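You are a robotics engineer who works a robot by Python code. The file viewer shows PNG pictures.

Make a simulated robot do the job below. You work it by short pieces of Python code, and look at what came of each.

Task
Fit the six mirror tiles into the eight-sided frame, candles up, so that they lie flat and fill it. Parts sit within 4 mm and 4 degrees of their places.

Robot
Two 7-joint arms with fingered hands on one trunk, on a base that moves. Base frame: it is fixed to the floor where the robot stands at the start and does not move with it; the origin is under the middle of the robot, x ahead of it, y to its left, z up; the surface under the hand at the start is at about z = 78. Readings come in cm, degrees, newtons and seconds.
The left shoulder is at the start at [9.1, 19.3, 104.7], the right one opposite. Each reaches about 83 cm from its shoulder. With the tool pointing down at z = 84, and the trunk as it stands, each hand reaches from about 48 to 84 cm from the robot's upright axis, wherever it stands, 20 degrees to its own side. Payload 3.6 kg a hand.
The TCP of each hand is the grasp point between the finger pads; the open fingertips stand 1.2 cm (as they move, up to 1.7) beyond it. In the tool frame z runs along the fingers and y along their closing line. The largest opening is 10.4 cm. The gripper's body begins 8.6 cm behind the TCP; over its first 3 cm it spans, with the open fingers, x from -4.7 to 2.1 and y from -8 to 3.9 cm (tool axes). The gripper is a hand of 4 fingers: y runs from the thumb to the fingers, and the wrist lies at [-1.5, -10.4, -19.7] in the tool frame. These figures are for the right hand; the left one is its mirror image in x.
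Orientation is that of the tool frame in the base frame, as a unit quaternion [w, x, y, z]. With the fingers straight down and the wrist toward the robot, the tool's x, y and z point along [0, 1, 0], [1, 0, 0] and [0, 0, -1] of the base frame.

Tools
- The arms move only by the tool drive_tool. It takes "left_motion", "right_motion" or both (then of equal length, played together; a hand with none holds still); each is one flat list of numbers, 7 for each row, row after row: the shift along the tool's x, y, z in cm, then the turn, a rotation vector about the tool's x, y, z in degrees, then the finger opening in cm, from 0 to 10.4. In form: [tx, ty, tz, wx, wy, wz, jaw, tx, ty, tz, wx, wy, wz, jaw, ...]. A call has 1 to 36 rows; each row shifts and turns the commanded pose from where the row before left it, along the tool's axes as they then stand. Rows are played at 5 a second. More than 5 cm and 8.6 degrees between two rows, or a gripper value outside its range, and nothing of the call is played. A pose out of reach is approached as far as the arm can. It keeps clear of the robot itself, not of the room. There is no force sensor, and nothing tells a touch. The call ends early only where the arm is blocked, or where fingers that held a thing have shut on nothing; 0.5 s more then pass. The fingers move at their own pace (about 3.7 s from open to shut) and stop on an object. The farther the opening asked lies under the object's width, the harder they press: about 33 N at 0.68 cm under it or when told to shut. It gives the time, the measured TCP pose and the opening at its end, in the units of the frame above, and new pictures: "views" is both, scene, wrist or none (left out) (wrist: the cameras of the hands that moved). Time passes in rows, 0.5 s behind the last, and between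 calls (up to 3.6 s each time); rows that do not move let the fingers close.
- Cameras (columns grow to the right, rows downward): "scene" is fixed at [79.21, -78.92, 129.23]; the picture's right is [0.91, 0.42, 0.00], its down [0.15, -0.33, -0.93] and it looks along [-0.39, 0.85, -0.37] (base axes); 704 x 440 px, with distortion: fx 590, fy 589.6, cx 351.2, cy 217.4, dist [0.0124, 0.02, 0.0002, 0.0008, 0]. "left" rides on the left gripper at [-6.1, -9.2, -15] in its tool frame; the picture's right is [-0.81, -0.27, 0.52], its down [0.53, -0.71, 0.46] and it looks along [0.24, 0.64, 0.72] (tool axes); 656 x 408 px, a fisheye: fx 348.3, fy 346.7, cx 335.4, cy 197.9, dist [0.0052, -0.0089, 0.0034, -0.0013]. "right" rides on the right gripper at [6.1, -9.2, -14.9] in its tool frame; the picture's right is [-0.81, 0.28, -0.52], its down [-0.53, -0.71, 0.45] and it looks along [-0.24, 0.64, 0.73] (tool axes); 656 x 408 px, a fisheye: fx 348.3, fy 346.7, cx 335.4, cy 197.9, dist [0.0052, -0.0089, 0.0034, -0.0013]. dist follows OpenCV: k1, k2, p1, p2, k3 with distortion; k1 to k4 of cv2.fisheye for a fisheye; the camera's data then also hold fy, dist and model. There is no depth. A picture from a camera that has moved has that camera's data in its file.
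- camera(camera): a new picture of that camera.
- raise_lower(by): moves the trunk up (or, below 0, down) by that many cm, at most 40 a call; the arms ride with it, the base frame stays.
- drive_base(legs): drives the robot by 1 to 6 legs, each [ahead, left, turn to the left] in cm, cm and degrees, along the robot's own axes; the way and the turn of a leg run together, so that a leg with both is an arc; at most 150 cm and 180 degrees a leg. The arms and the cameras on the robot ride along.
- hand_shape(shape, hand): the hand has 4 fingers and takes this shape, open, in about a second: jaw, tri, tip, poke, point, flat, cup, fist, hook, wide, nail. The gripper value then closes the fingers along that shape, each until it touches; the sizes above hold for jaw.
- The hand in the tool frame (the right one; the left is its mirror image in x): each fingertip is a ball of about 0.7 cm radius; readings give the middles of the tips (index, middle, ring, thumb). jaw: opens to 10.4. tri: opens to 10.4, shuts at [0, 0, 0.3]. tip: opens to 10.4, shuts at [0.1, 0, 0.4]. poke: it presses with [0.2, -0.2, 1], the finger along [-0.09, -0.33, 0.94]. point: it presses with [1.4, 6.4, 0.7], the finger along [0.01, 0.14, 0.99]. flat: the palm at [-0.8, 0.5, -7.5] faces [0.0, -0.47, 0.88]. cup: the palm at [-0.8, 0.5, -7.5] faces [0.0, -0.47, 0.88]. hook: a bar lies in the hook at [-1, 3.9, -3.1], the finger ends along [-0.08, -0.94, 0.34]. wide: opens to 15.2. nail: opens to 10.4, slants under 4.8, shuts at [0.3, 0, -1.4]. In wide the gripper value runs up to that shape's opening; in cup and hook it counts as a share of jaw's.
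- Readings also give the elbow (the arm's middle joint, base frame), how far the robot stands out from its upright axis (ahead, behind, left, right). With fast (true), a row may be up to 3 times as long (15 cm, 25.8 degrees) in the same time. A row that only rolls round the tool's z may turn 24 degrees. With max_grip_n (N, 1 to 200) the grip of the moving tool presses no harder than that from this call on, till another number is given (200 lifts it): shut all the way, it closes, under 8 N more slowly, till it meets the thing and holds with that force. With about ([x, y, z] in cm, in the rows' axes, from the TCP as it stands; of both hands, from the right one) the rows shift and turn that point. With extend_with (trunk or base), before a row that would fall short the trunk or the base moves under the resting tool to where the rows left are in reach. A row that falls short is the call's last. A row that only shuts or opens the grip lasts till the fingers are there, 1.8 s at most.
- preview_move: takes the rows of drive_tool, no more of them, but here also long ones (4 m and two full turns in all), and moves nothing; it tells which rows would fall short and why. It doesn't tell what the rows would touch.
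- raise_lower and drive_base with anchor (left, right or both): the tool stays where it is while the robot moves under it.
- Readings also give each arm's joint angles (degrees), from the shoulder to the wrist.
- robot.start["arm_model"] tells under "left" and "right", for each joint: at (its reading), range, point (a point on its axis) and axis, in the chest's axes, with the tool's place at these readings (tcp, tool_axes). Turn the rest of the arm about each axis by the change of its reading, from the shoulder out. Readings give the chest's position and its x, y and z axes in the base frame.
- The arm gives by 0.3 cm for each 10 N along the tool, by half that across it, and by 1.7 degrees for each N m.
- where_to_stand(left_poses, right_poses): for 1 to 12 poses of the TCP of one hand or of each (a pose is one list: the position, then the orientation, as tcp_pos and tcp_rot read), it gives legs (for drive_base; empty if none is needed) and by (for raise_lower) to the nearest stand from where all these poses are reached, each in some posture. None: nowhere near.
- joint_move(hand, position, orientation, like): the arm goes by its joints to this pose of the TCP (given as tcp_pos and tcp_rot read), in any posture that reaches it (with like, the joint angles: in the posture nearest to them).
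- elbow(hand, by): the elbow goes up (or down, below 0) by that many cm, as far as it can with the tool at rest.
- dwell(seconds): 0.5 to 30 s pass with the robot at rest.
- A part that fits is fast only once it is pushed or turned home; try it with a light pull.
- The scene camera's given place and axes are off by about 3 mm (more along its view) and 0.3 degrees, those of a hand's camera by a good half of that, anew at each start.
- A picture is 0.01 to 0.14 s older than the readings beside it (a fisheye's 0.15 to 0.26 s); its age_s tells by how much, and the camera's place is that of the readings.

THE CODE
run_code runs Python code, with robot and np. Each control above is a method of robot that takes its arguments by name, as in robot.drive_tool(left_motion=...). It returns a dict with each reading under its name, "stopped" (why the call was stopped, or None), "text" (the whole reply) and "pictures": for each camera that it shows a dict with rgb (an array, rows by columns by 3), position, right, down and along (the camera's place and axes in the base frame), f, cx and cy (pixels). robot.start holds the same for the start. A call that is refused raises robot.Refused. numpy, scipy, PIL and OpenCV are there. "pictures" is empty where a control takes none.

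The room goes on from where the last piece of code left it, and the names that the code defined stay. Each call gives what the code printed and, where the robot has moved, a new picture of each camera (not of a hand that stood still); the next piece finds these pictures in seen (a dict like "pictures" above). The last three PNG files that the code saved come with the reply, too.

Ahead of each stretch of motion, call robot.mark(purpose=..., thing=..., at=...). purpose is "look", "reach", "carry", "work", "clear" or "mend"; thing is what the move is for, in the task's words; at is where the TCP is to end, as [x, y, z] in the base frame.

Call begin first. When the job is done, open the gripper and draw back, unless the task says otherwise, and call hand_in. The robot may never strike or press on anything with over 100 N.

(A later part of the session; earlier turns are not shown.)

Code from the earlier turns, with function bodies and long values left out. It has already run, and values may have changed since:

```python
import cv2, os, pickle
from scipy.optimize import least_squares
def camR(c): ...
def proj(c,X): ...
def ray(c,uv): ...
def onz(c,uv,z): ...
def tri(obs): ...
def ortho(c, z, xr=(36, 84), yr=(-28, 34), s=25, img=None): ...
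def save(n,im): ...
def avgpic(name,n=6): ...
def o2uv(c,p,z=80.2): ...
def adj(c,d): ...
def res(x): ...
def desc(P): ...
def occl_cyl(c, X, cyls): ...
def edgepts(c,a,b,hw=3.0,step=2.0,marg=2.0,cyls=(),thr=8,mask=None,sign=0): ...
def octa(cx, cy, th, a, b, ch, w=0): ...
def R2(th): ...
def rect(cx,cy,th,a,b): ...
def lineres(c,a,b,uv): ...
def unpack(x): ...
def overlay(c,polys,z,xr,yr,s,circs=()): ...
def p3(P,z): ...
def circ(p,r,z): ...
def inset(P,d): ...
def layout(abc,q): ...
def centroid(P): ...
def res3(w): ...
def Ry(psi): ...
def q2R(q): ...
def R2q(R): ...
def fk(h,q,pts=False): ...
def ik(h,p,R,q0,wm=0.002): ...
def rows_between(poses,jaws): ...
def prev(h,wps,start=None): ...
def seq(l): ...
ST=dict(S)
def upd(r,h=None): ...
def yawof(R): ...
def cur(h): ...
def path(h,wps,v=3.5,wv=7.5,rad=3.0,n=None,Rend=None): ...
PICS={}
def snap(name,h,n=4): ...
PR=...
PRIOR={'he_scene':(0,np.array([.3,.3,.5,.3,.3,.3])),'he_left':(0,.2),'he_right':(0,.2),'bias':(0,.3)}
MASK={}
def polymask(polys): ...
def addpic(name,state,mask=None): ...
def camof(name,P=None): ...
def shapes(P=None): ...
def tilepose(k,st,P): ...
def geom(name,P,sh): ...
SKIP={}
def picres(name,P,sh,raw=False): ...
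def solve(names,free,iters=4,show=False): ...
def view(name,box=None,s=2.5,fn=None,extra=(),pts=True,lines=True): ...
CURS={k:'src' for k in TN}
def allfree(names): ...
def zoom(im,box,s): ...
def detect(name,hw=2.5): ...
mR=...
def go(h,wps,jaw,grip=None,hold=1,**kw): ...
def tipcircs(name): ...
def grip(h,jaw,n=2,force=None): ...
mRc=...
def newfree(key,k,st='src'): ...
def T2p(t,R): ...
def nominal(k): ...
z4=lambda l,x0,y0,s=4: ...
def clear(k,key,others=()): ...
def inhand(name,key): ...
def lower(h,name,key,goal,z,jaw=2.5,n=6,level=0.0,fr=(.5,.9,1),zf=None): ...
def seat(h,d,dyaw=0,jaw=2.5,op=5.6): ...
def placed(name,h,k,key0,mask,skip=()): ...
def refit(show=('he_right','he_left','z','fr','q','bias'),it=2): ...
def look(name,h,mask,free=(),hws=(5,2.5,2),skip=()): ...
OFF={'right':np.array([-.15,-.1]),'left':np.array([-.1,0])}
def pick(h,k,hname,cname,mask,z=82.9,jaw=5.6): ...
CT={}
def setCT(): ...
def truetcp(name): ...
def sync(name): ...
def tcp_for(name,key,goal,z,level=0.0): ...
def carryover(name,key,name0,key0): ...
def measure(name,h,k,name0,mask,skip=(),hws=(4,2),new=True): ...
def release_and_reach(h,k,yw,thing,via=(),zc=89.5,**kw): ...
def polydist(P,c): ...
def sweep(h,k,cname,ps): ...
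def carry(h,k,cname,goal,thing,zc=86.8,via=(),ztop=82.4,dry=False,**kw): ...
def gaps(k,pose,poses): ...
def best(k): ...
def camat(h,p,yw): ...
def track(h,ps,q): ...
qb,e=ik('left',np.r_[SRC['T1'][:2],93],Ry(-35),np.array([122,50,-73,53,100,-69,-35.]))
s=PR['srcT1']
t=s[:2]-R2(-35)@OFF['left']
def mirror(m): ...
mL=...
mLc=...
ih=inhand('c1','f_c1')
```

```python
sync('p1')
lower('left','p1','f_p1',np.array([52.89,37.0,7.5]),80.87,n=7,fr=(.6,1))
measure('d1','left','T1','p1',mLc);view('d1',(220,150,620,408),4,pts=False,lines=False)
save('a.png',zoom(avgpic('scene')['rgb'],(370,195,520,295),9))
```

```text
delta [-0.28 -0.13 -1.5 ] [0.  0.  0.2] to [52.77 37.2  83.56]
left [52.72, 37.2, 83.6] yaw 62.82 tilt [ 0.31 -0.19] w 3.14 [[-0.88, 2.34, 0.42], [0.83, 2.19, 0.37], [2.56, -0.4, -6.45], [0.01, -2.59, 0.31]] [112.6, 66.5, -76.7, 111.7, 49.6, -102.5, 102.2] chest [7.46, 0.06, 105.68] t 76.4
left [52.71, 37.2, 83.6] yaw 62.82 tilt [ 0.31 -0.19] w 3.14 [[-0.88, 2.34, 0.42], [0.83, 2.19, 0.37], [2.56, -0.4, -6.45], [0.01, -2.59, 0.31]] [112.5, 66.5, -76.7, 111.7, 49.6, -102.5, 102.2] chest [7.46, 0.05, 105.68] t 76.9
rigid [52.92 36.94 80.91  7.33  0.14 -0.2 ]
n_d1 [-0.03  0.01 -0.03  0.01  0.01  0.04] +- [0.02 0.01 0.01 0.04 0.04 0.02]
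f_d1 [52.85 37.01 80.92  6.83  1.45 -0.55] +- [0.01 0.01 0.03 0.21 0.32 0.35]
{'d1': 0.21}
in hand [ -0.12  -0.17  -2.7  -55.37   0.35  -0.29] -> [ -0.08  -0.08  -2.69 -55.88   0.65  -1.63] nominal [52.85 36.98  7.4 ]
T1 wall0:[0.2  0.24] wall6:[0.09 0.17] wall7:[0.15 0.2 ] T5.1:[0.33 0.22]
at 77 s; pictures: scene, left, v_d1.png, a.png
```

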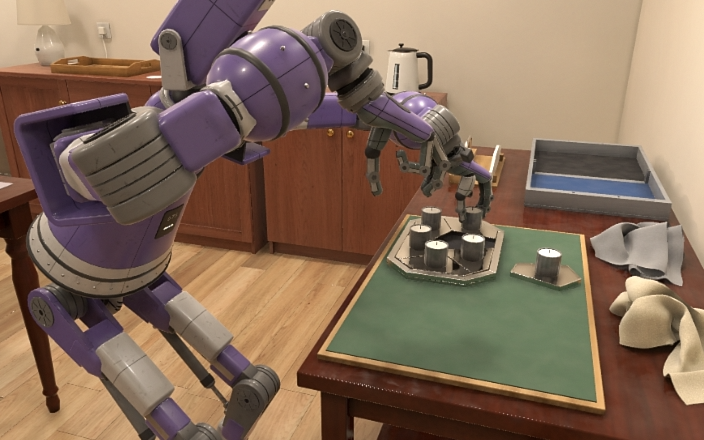

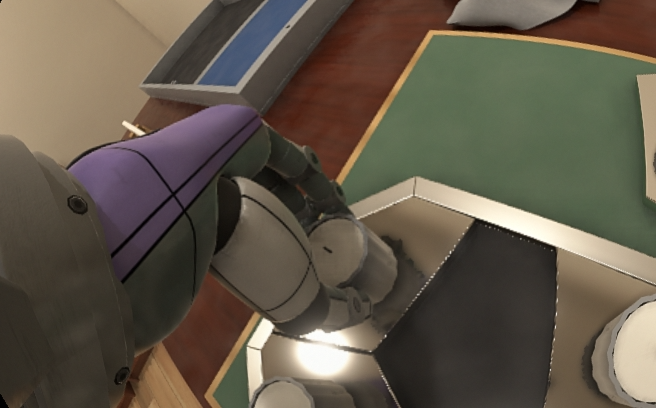

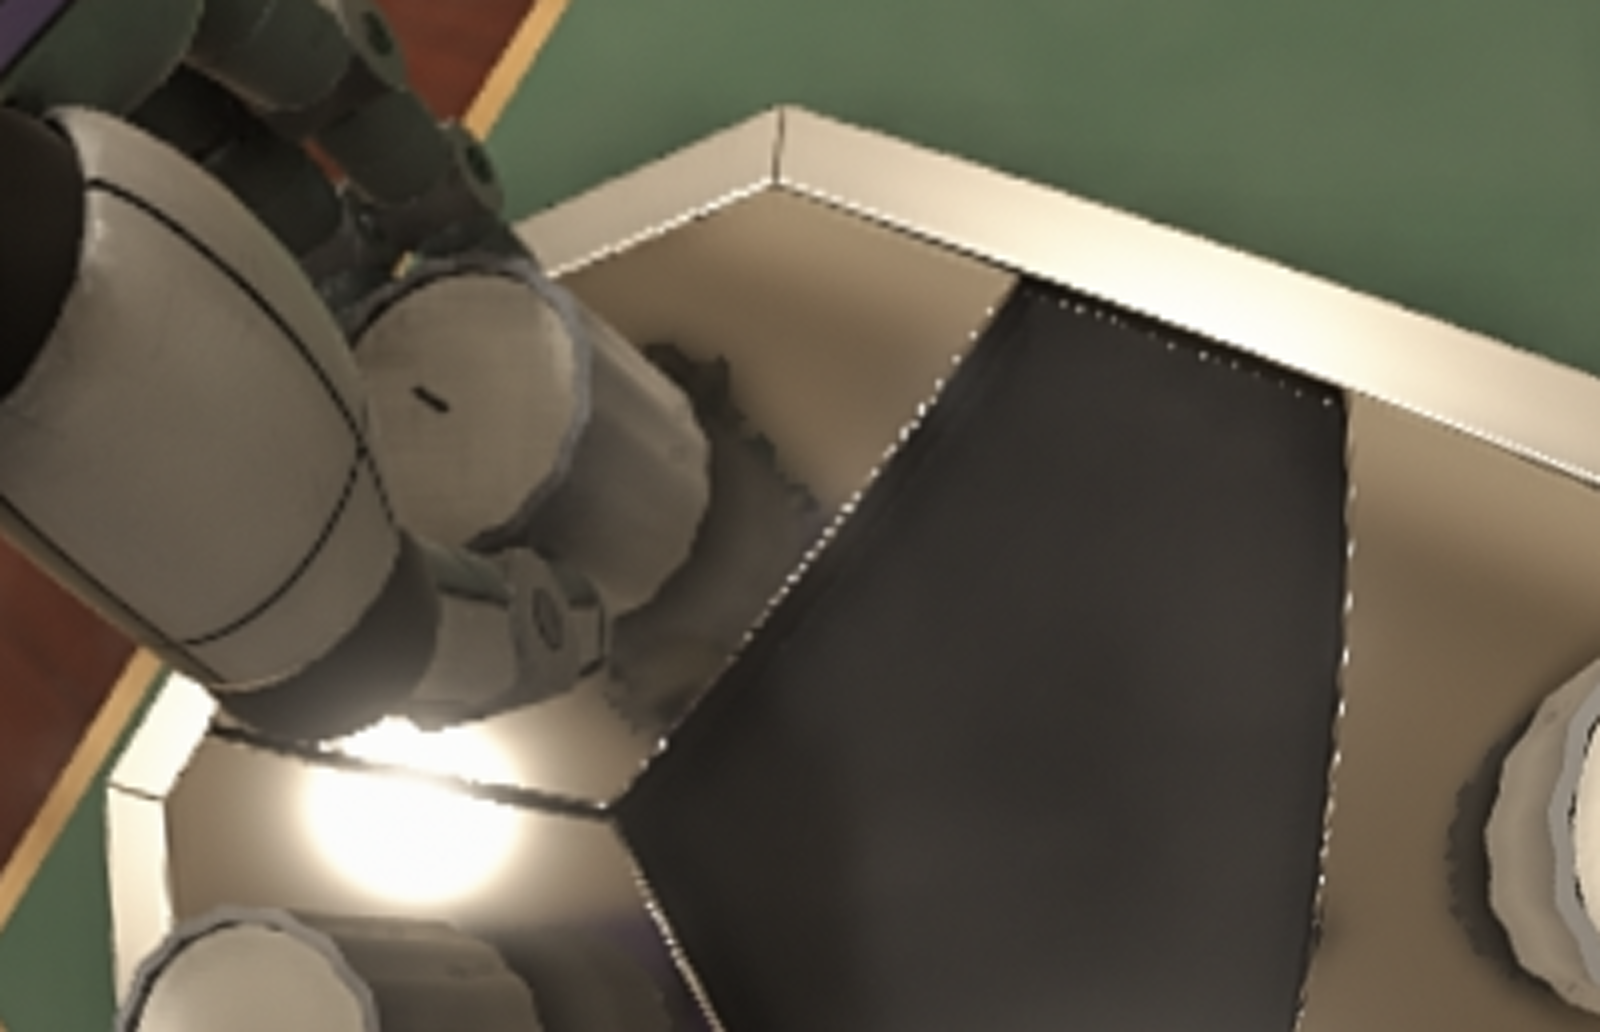

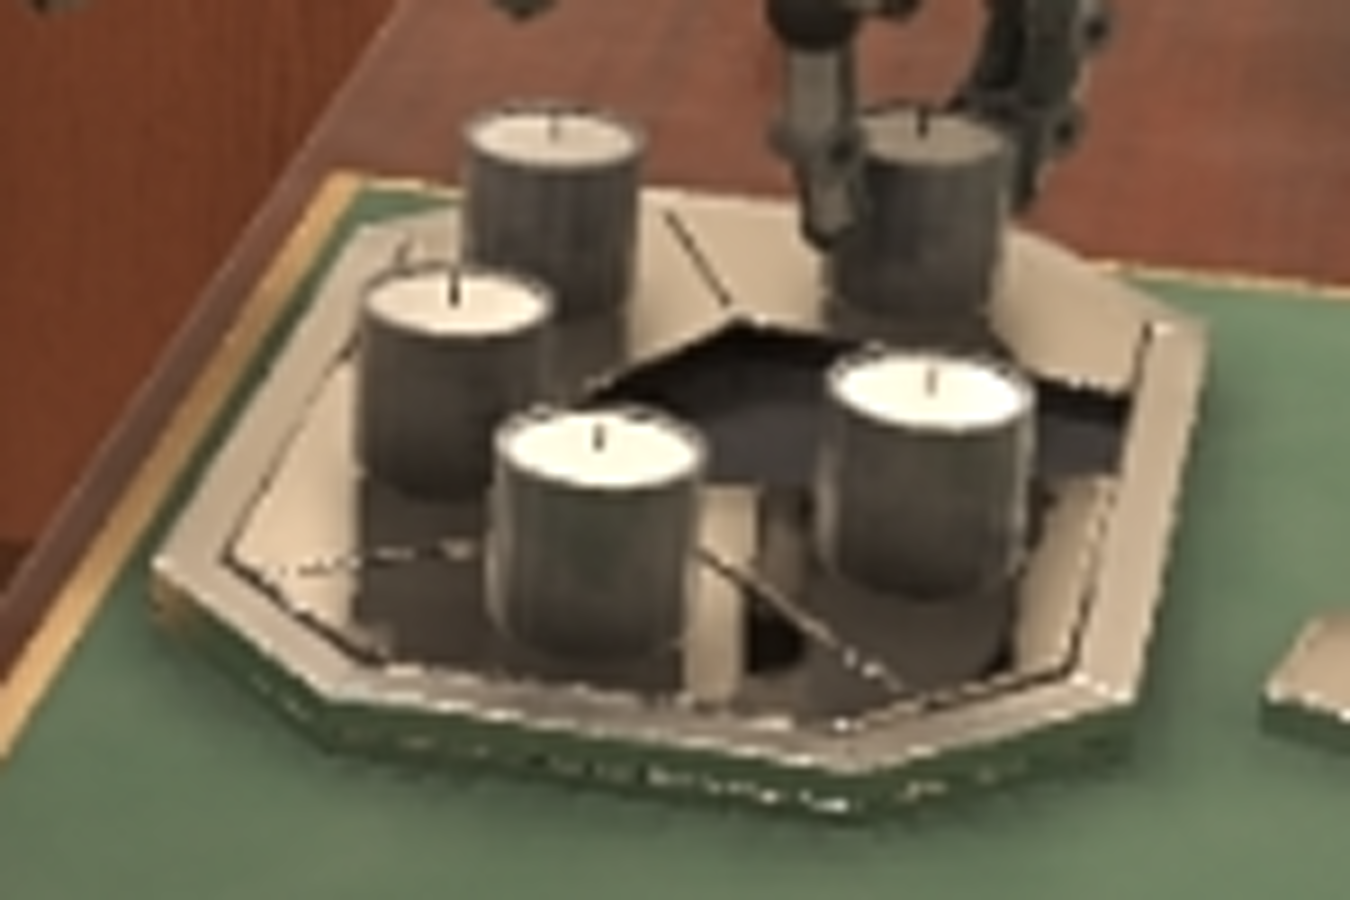

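```python
p,R=cur('left');s=PR['srcT2'];b=nominal('T2');ro=b[2]-s[2]
t=prev('left',[(p[0],p[1],89.5,yawof(R)),(s[0],s[1],89.5,55),(s[0],s[1],82.9,55),(s[0],s[1],90.4,55),((s[0]+b[0])/2,(s[1]+b[1])/2,90.4,55+ro/2),(b[0],b[1],90.4,55+ro),(b[0],b[1],83.5,55+ro),(b[0],b[1],91,55+ro)],start=(p,R))['text'];print(t)
assert t.startswith('every')
release_and_reach('left','T2',55,'candle of the sixth mirror tile')
CURS['T1']='dst';PR['dstT1']=PR['f_d1'][[0,1,3]].copy()
look('h2','left',mL,hws=(6,3,2))
snap('h2r0','right');save('a.png',zoom(PICS['h2r0']['rgb'],(0,0,300,230),5))
view('h2')
```

```text
every row is in reach
left fingertips at the last pose, as now bent (base frame): [[51.7, 27.8, 90.5], [53.4, 27.2, 90.5], [55.9, 28.9, 97.4], [54.5, 31.9, 90.6]]
left [52.7, 37.21, 83.61] yaw 62.82 tilt [ 0.31 -0.19] w 5.63 [[-0.76, 3.54, 0.43], [0.93, 3.52, 0.42], [2.51, -0.75, -5.58], [0.0, -3.6, 0.27]] [112.5, 66.5, -76.7, 111.7, 49.6, -102.5, 102.2] chest [7.46, 0.05, 105.68] t 78.5
left [70.53, 23.35, 86.97] yaw 55.20 tilt [-0.03 -0.11] w 5.65 [[-0.76, 3.54, 0.43], [0.93, 3.52, 0.42], [2.54, -0.68, -5.49], [0.0, -3.6, 0.27]] [121.9, 25.3, -78.7, 61.9, 45.2, -96.4, 86.5] chest [7.45, 0.05, 105.73] t 81.2
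left [70.51, 23.34, 86.97] yaw 55.20 tilt [-0.03 -0.11] w 5.65 [[-0.76, 3.54, 0.43], [0.93, 3.52, 0.42], [2.54, -0.68, -5.49], [0.0, -3.6, 0.27]] [121.9, 25.3, -78.7, 62.0, 45.2, -96.4, 86.5] chest [7.45, 0.05, 105.73] t 81.7
n_h2 [-0.02 -0.1   0.05  0.04  0.14  0.03] +- [0.02 0.02 0.02 0.06 0.05 0.03]
{'h2': 0.17}
at 82 s; pictures: scene, left, a.png, v_h2.png
```

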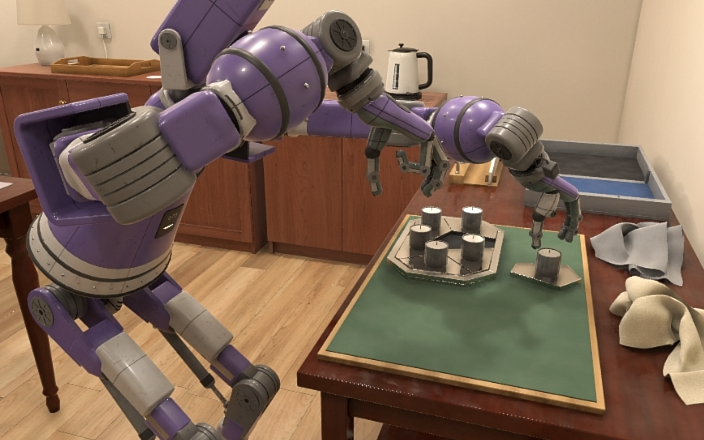

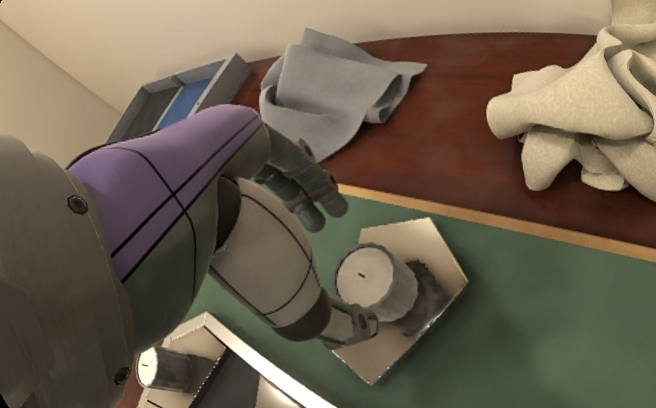

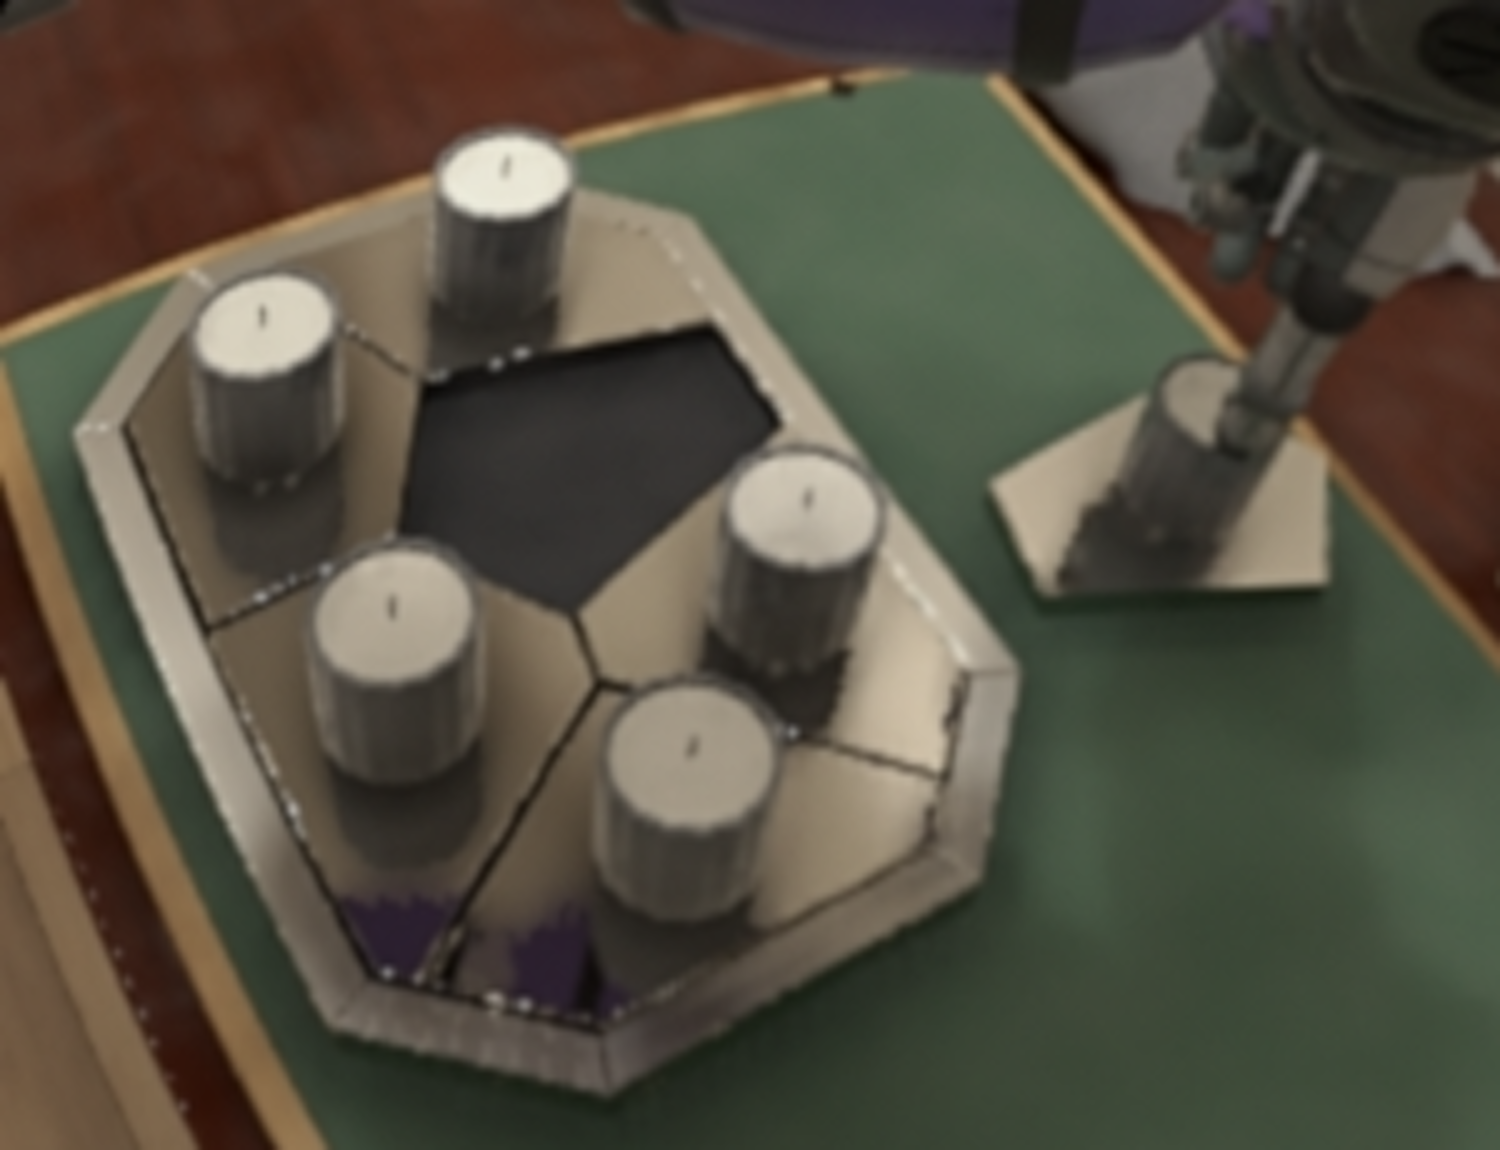

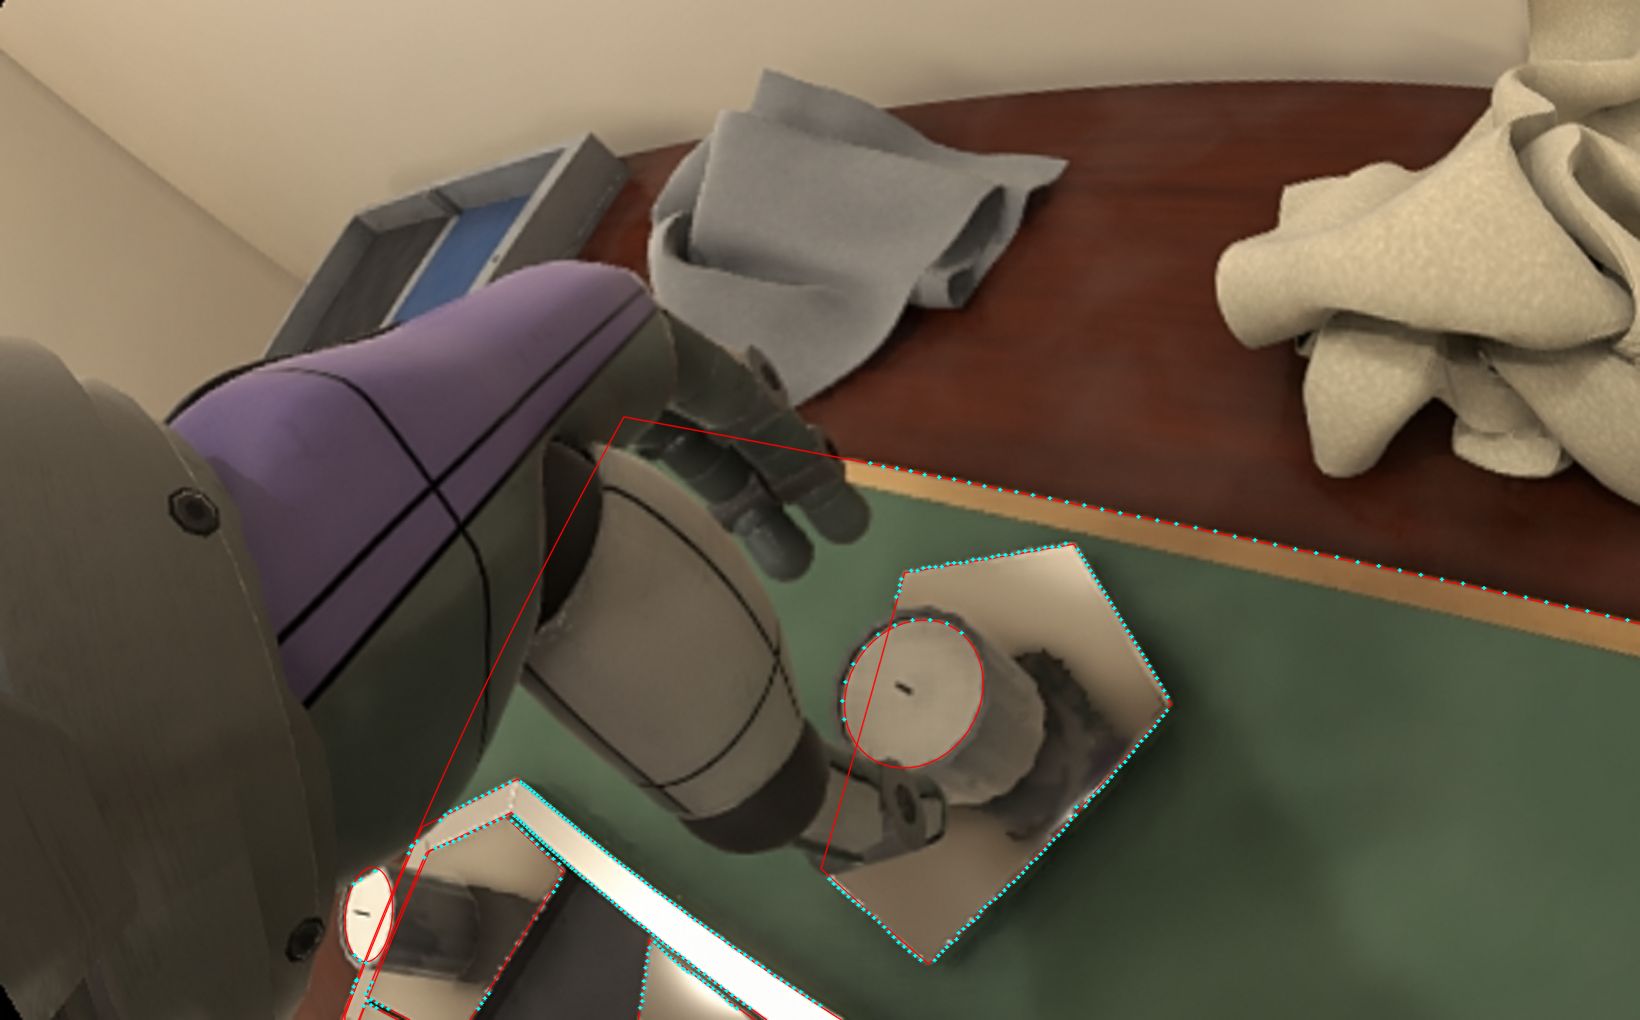

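```python
look('h2r','right',mR|polymask([[(120,0),(340,0),(340,60),(265,100),(238,90),(232,20),(130,15)]]),free=['dstT1'],hws=(3,2))
refit(('he_left','z','dstT1','srcT2','n_h2'));clear('T1','dst',['T5'])
OFF['left']=np.array([-.08,-.08])
pick('left','T2','h2','c2',mLc);view('c2')
ih=inhand('c2','f_c2');assert 3<ST['left_width']<3.8 and np.hypot(*ih[:2])<.5
B2=best('T2')
carry('left','T2','c2',B2,'sixth mirror tile into the frame',zc=90.6,rad=2.2,wv=7.8)
measure('p2','left','T2','c2',mLc);view('p2')
```

```text
n_h2r [-0.05  0.07  0.03  0.18 -0.04 -0.06] +- [0.03 0.03 0.02 0.03 0.04 0.03]
dstT1 [53.02 36.99  6.75] +- [0.04 0.05 0.71]
{'h2r': 0.22}
he_left [ 0.03  0.26  0.21  0.17 -0.07  0.06] +- [0.03 0.03 0.03 0.04 0.04 0.04]
z [80.27 80.67 79.08 84.16 80.88] +- [0.02 0.02 0.03 0.03 0.02]
n_h2 [-0.03 -0.07  0.04  0.01  0.06  0.02] +- [0.04 0.04 0.03 0.06 0.06 0.04]
dstT1 [52.95 36.96  6.77] +- [0.03 0.03 0.18]
srcT2 [ 70.44  23.17 175.69] +- [0.03 0.03 0.08]
{'s_scene': 0.12, 's_left': 0.11, 's_right': 0.11, 'h5b': 0.17, 's5b': 0.13, 'l5b': 0.11, 'g5': 0.17, 'c5': 0.15, 'p5': 0.22, 'p5l': 0.12, 'p5s': 0.13, 'd5': 0.21, 'r5': 0.27, 'h6': 0.13, 'h6l': 0.12, 'c6': 0.15, 'p6': 0.15, 'd6': 0.17, 'h4l': 0.13, 'h4': 0.21, 'c4': 0.14, 'p4': 0.16, 'd4': 0.18, 'h3l': 0.14, 'h3': 0.17, 'c3': 0.19, 'p3': 0.16, 'd3': 0.17, 'k3l': 0.14, 'h1': 0.22, 'h1r': 0.17, 'c1': 0.2, 'p1': 0.17, 'p1r': 0.19, 'p1s': 0.15, 'd1': 0.19, 'h2': 0.18, 'h2r': 0.2}
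T1 wall0:[0.12 0.16] wall6:[0.15 0.23] wall7:[0.14 0.19] T5.1:[0.36 0.25]
delta [-0.18 -0.06 -3.93]
left [70.43, 23.33, 82.92] yaw 55.20 tilt [-0.03 -0.11] w 3.24 [[-0.9, 2.39, 0.35], [0.9, 2.22, 0.4], [2.52, -0.62, -6.17], [0.02, -2.58, 0.44]] [119.1, 25.9, -81.4, 62.8, 45.2, -93.0, 89.6] chest [7.43, -0.02, 105.69] t 84.4
n_c2 [ 0.02 -0.07 -0.04  0.01 -0.07  0.01] +- [0.03 0.03 0.03 0.07 0.06 0.05]
f_c2 [ 70.4   23.19  80.33 175.56   0.23  -0.29] +- [0.01 0.03 0.02 0.17 0.24 0.21]
{'c2': 0.17}
src [ 70.44  23.17 175.69] in hand [ -0.1   -0.08  -2.55 120.36  -0.13  -0.44]
best [53.54 29.49  7.48] nominal [53.5  29.5   7.38] {'T6': array([0.29, 0.35]), 'T5': array([0.18, 0.2 ]), 'T1': array([0.32, 0.21]), 'wall0': array([0.17, 0.16]), 'T3': array([0.19, 0.2 ])}
to [53.57 29.36 84.95] -112.88111743838346
rows 27 clear of candles {'T1': 1.6, 'T3': np.float64(1.1), 'T4': 4.9, 'T5': 2.2, 'T6': 2.7}
left [53.45, 29.32, 85.09] yaw -112.60 tilt [0.09 0.45] w 3.19 [[-0.82, 2.41, 0.36], [0.9, 2.22, 0.4], [2.48, -0.43, -6.51], [0.02, -2.58, 0.44]] [112.2, 51.2, -66.1, 66.9, 114.1, -103.0, -92.2] chest [7.49, 0.1, 105.87] t 90.2
left [53.46, 29.31, 85.14] yaw -112.60 tilt [0.09 0.45] w 3.19 [[-0.82, 2.41, 0.36], [0.9, 2.22, 0.4], [2.48, -0.43, -6.51], [0.02, -2.58, 0.44]] [112.3, 51.2, -66.1, 67.0, 114.1, -103.0, -92.1] chest [7.49, 0.1, 105.86] t 90.7
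rigid [53.37 29.43 82.48  7.65  0.    0.32]
n_p2 [ 0.06  0.03  0.03 -0.12 -0.05 -0.05] +- [0.02 0.03 0.02 0.07 0.06 0.07]
f_p2 [53.39 29.51 82.5   7.76  0.12  0.31] +- [0.01 0.01 0.03 0.22 0.36 0.34]
{'p2': 0.39}
in hand [ -0.1   -0.08  -2.55 120.36  -0.13  -0.44] -> [ -0.18  -0.09  -2.53 120.46  -0.17  -0.33] nominal [53.5  29.5   7.38]
T2 wall0:[0.33 0.31] T1.3:[0.33 0.17] T3.4:[0.27 0.31] T5.2:[0.05 0.04] T6.0:[0.21 0.23]
at 91 s; pictures: scene, left, v_c2.png, v_p2.png
```

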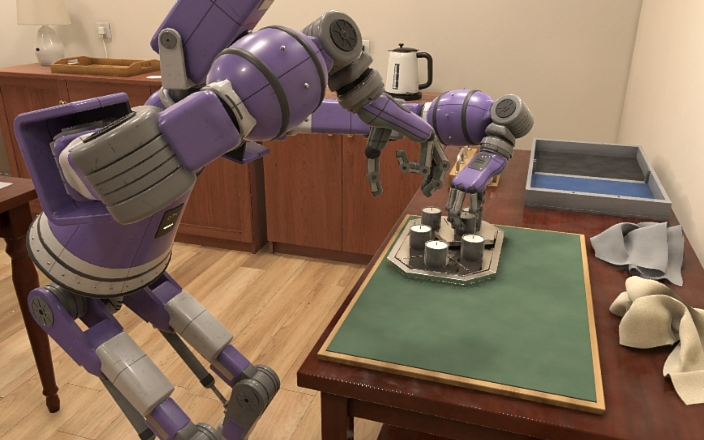

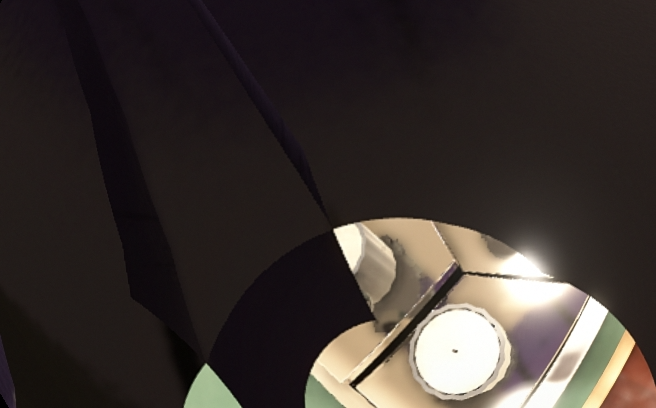

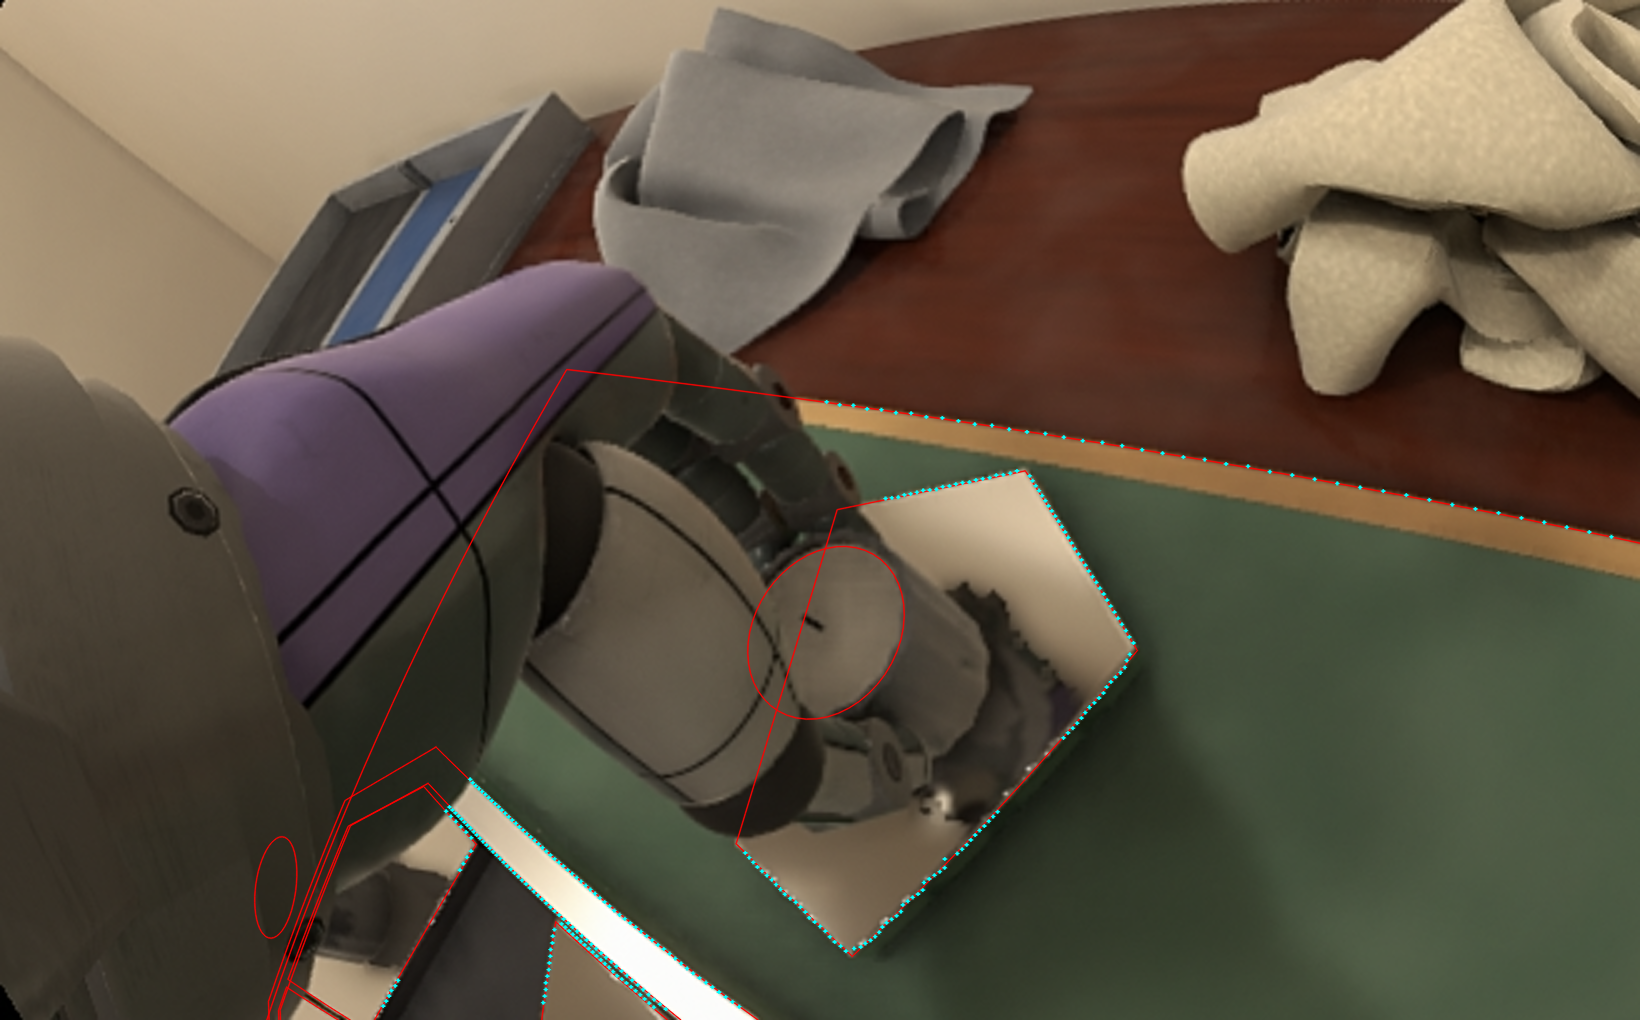

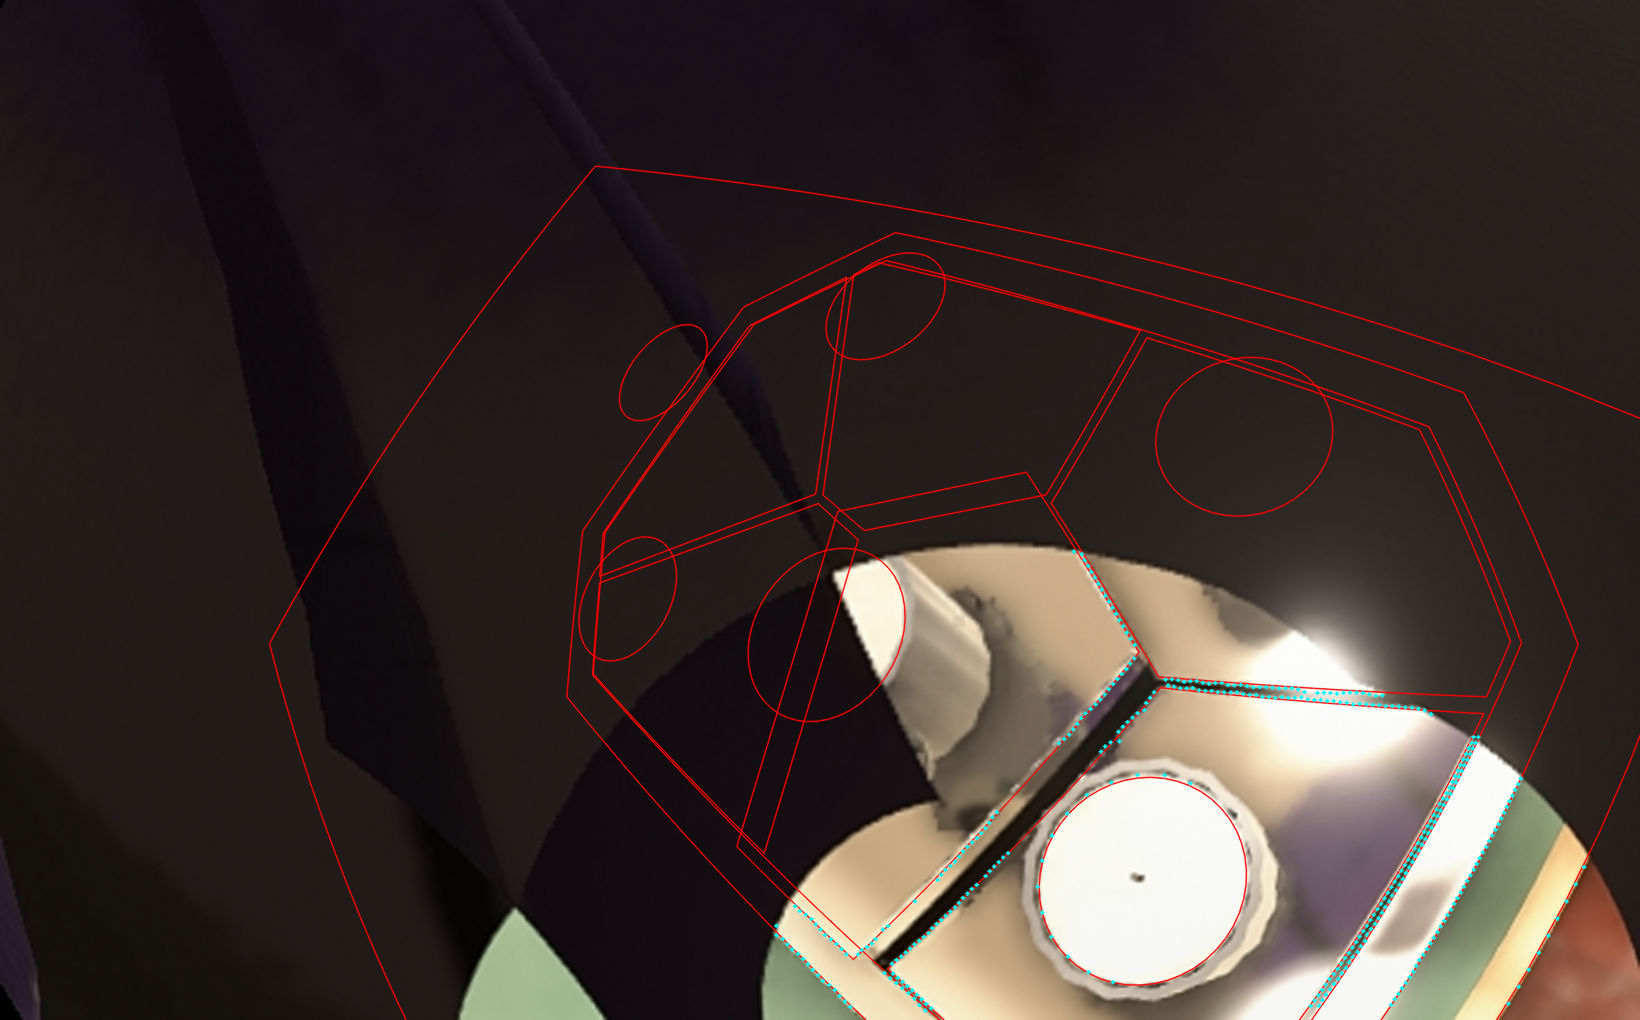

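```python
snap('p2r','right');snap('p2s','scene')
addpic('p2r',dict(CURS,T2='f_p2'),mR);PRIOR['n_p2r']=(0,np.array([.06]*3+[.1]*3));SKIP['p2r']=('T2','cT2','cT1','T1')
for hw in (3,2): detect('p2r',hw);solve(['p2r'],['n_p2r'],2)
view('p2r',(0,0,260,230),5,pts=False);save('a.png',zoom(PICS['p2s']['rgb'],(370,70,560,295),6))
q=np.array(ST['left_joint angles']);P_,R_,J_=fk('left',q,True);print(ST['left_elbow'])
for dz in (0,3,6,9,12):
    f=lambda x:np.r_[fk('left',x)[0]-P_,cv2.Rodrigues(fk('left',x)[1]@R_.T)[0].ravel()*30,fk('left',x,True)[2][3,2]-J_[3,2]-dz]
    q=least_squares(f,q).x;_,_,J=fk('left',q,True);cam=P_+R_@CT['left'][0];a=(J[4]-J[5])/np.linalg.norm(J[4]-J[5]);d=cam-J[5]
    print(dz,q.round(),'camera along forearm',round(d@a,1),'off axis',round(np.linalg.norm(d-(d@a)*a),1))
```

```text
[30.53, 41.82, 100.68]
0 [ 112.   51.  -66.   67.  114. -103.  -92.] camera along forearm 8.4 off axis 3.4
3 [123.  53. -85.  67. 124. -97. -96.] camera along forearm 7.9 off axis 4.4
6 [ 133.   52. -104.   67.  133.  -91. -100.] camera along forearm 7.3 off axis 5.4
9 [ 143.   50. -122.   67.  144.  -87. -105.] camera along forearm 6.6 off axis 6.2
12 [ 151.   45. -140.   67.  156.  -83. -112.] camera along forearm 5.7 off axis 7.0
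at 91 s; pictures: v_p2r.png, a.png
```

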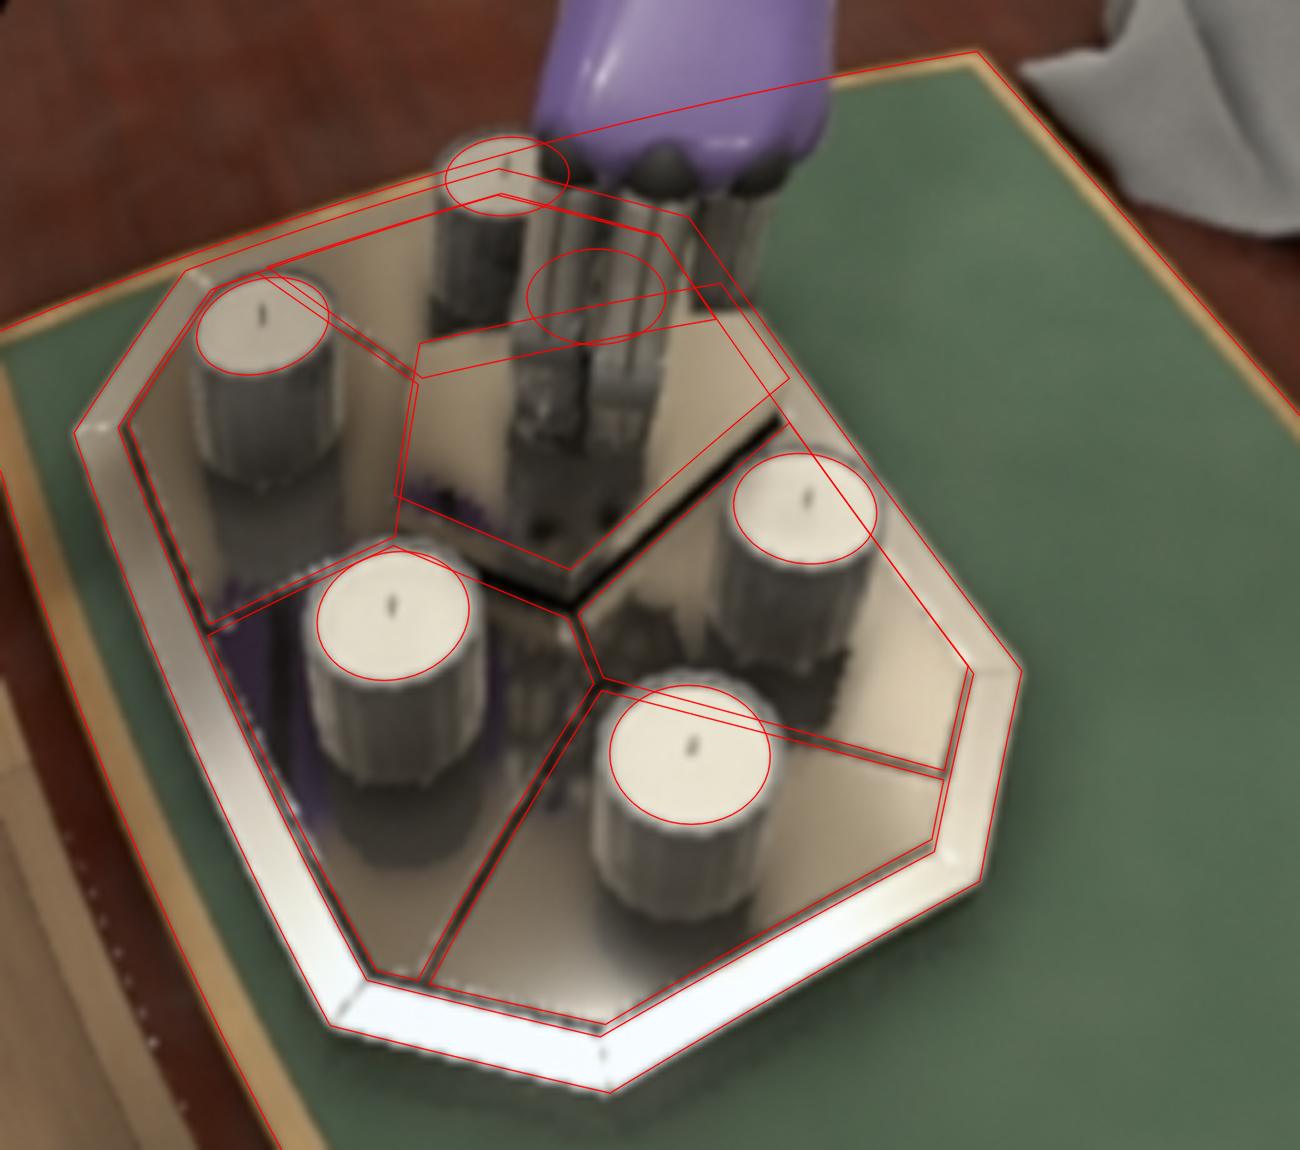

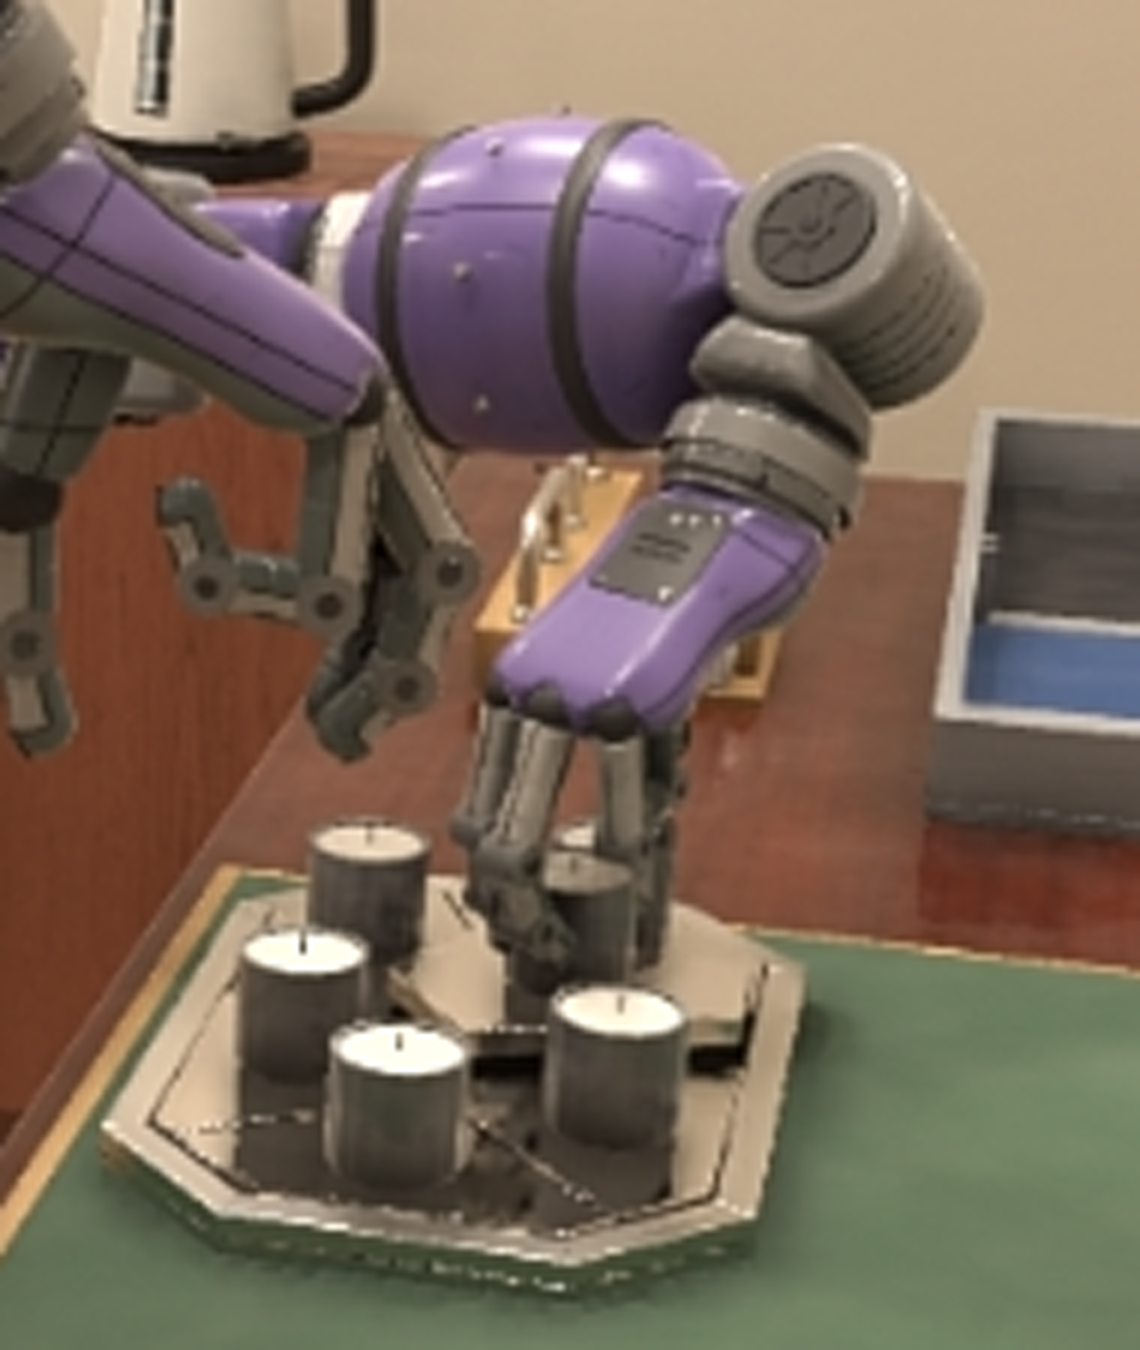

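```python
vis=polymask([[(345,232),(400,223),(470,234),(485,255),(478,300),(560,310),(600,305),(645,375),(650,408),(312,408),(312,370),(345,332),(385,325)]])
MASK['p2']=~vis;SKIP['p2']=[('FI',6),('T1',0)]
carryover('p2','f_tmp','c2','f_c2');PRIOR['f_p2']=(PR['f_tmp'].copy(),np.array([1,1,.05,5,.4,.4]))
detect('p2',2);refit(('f_p2','n_p2','dstT1','dstT5','z'))
clear('T2','f_p2',['T1','T3','T5','T6']);B2=best('T2')
g=geom('p2',PR,shapes()[0])[0];X=g['T2'].copy();X[:,2]=PR['z'][4]
view('p2',(290,205,656,408),4,extra=[g['T2']-[0,0,1],X])
```

```text
z [80.25 80.65 79.06 84.14 80.85] +- [0.02 0.02 0.02 0.02 0.02]
n_p2 [ 0.07  0.    0.03 -0.08  0.02 -0.03] +- [0.04 0.04 0.03 0.08 0.07 0.08]
dstT1 [52.9  36.95  6.97] +- [0.02 0.02 0.12]
dstT5 [45.12 33.16  7.65] +- [0.02 0.02 0.06]
f_p2 [53.37 29.5  82.49  7.76  0.06  0.41] +- [0.02 0.03 0.04 0.24 0.37 0.35]
{'s_scene': 0.13, 's_left': 0.11, 's_right': 0.11, 'h5b': 0.17, 's5b': 0.13, 'l5b': 0.11, 'g5': 0.18, 'c5': 0.16, 'p5': 0.22, 'p5l': 0.12, 'p5s': 0.13, 'd5': 0.22, 'r5': 0.28, 'h6': 0.14, 'h6l': 0.12, 'c6': 0.14, 'p6': 0.16, 'd6': 0.18, 'h4l': 0.13, 'h4': 0.22, 'c4': 0.14, 'p4': 0.17, 'd4': 0.19, 'h3l': 0.14, 'h3': 0.17, 'c3': 0.19, 'p3': 0.17, 'd3': 0.17, 'k3l': 0.14, 'h1': 0.22, 'h1r': 0.16, 'c1': 0.2, 'p1': 0.18, 'p1r': 0.17, 'p1s': 0.15, 'd1': 0.19, 'h2': 0.17, 'h2r': 0.19, 'c2': 0.19, 'p2': 0.21, 'p2r': 0.19}
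T2 wall0:[0.34 0.32] T1.3:[0.3  0.18] T3.4:[0.27 0.32] T5.2:[0.02 0.01] T6.0:[0.2  0.22]
best [53.54 29.48  7.49] nominal [53.5  29.48  7.38] {'T6': array([0.3 , 0.35]), 'T5': array([0.18, 0.19]), 'T1': array([0.3 , 0.22]), 'wall0': array([0.16, 0.15]), 'T3': array([0.2 , 0.19])}
at 91 s; pictures: v_p2.png
```

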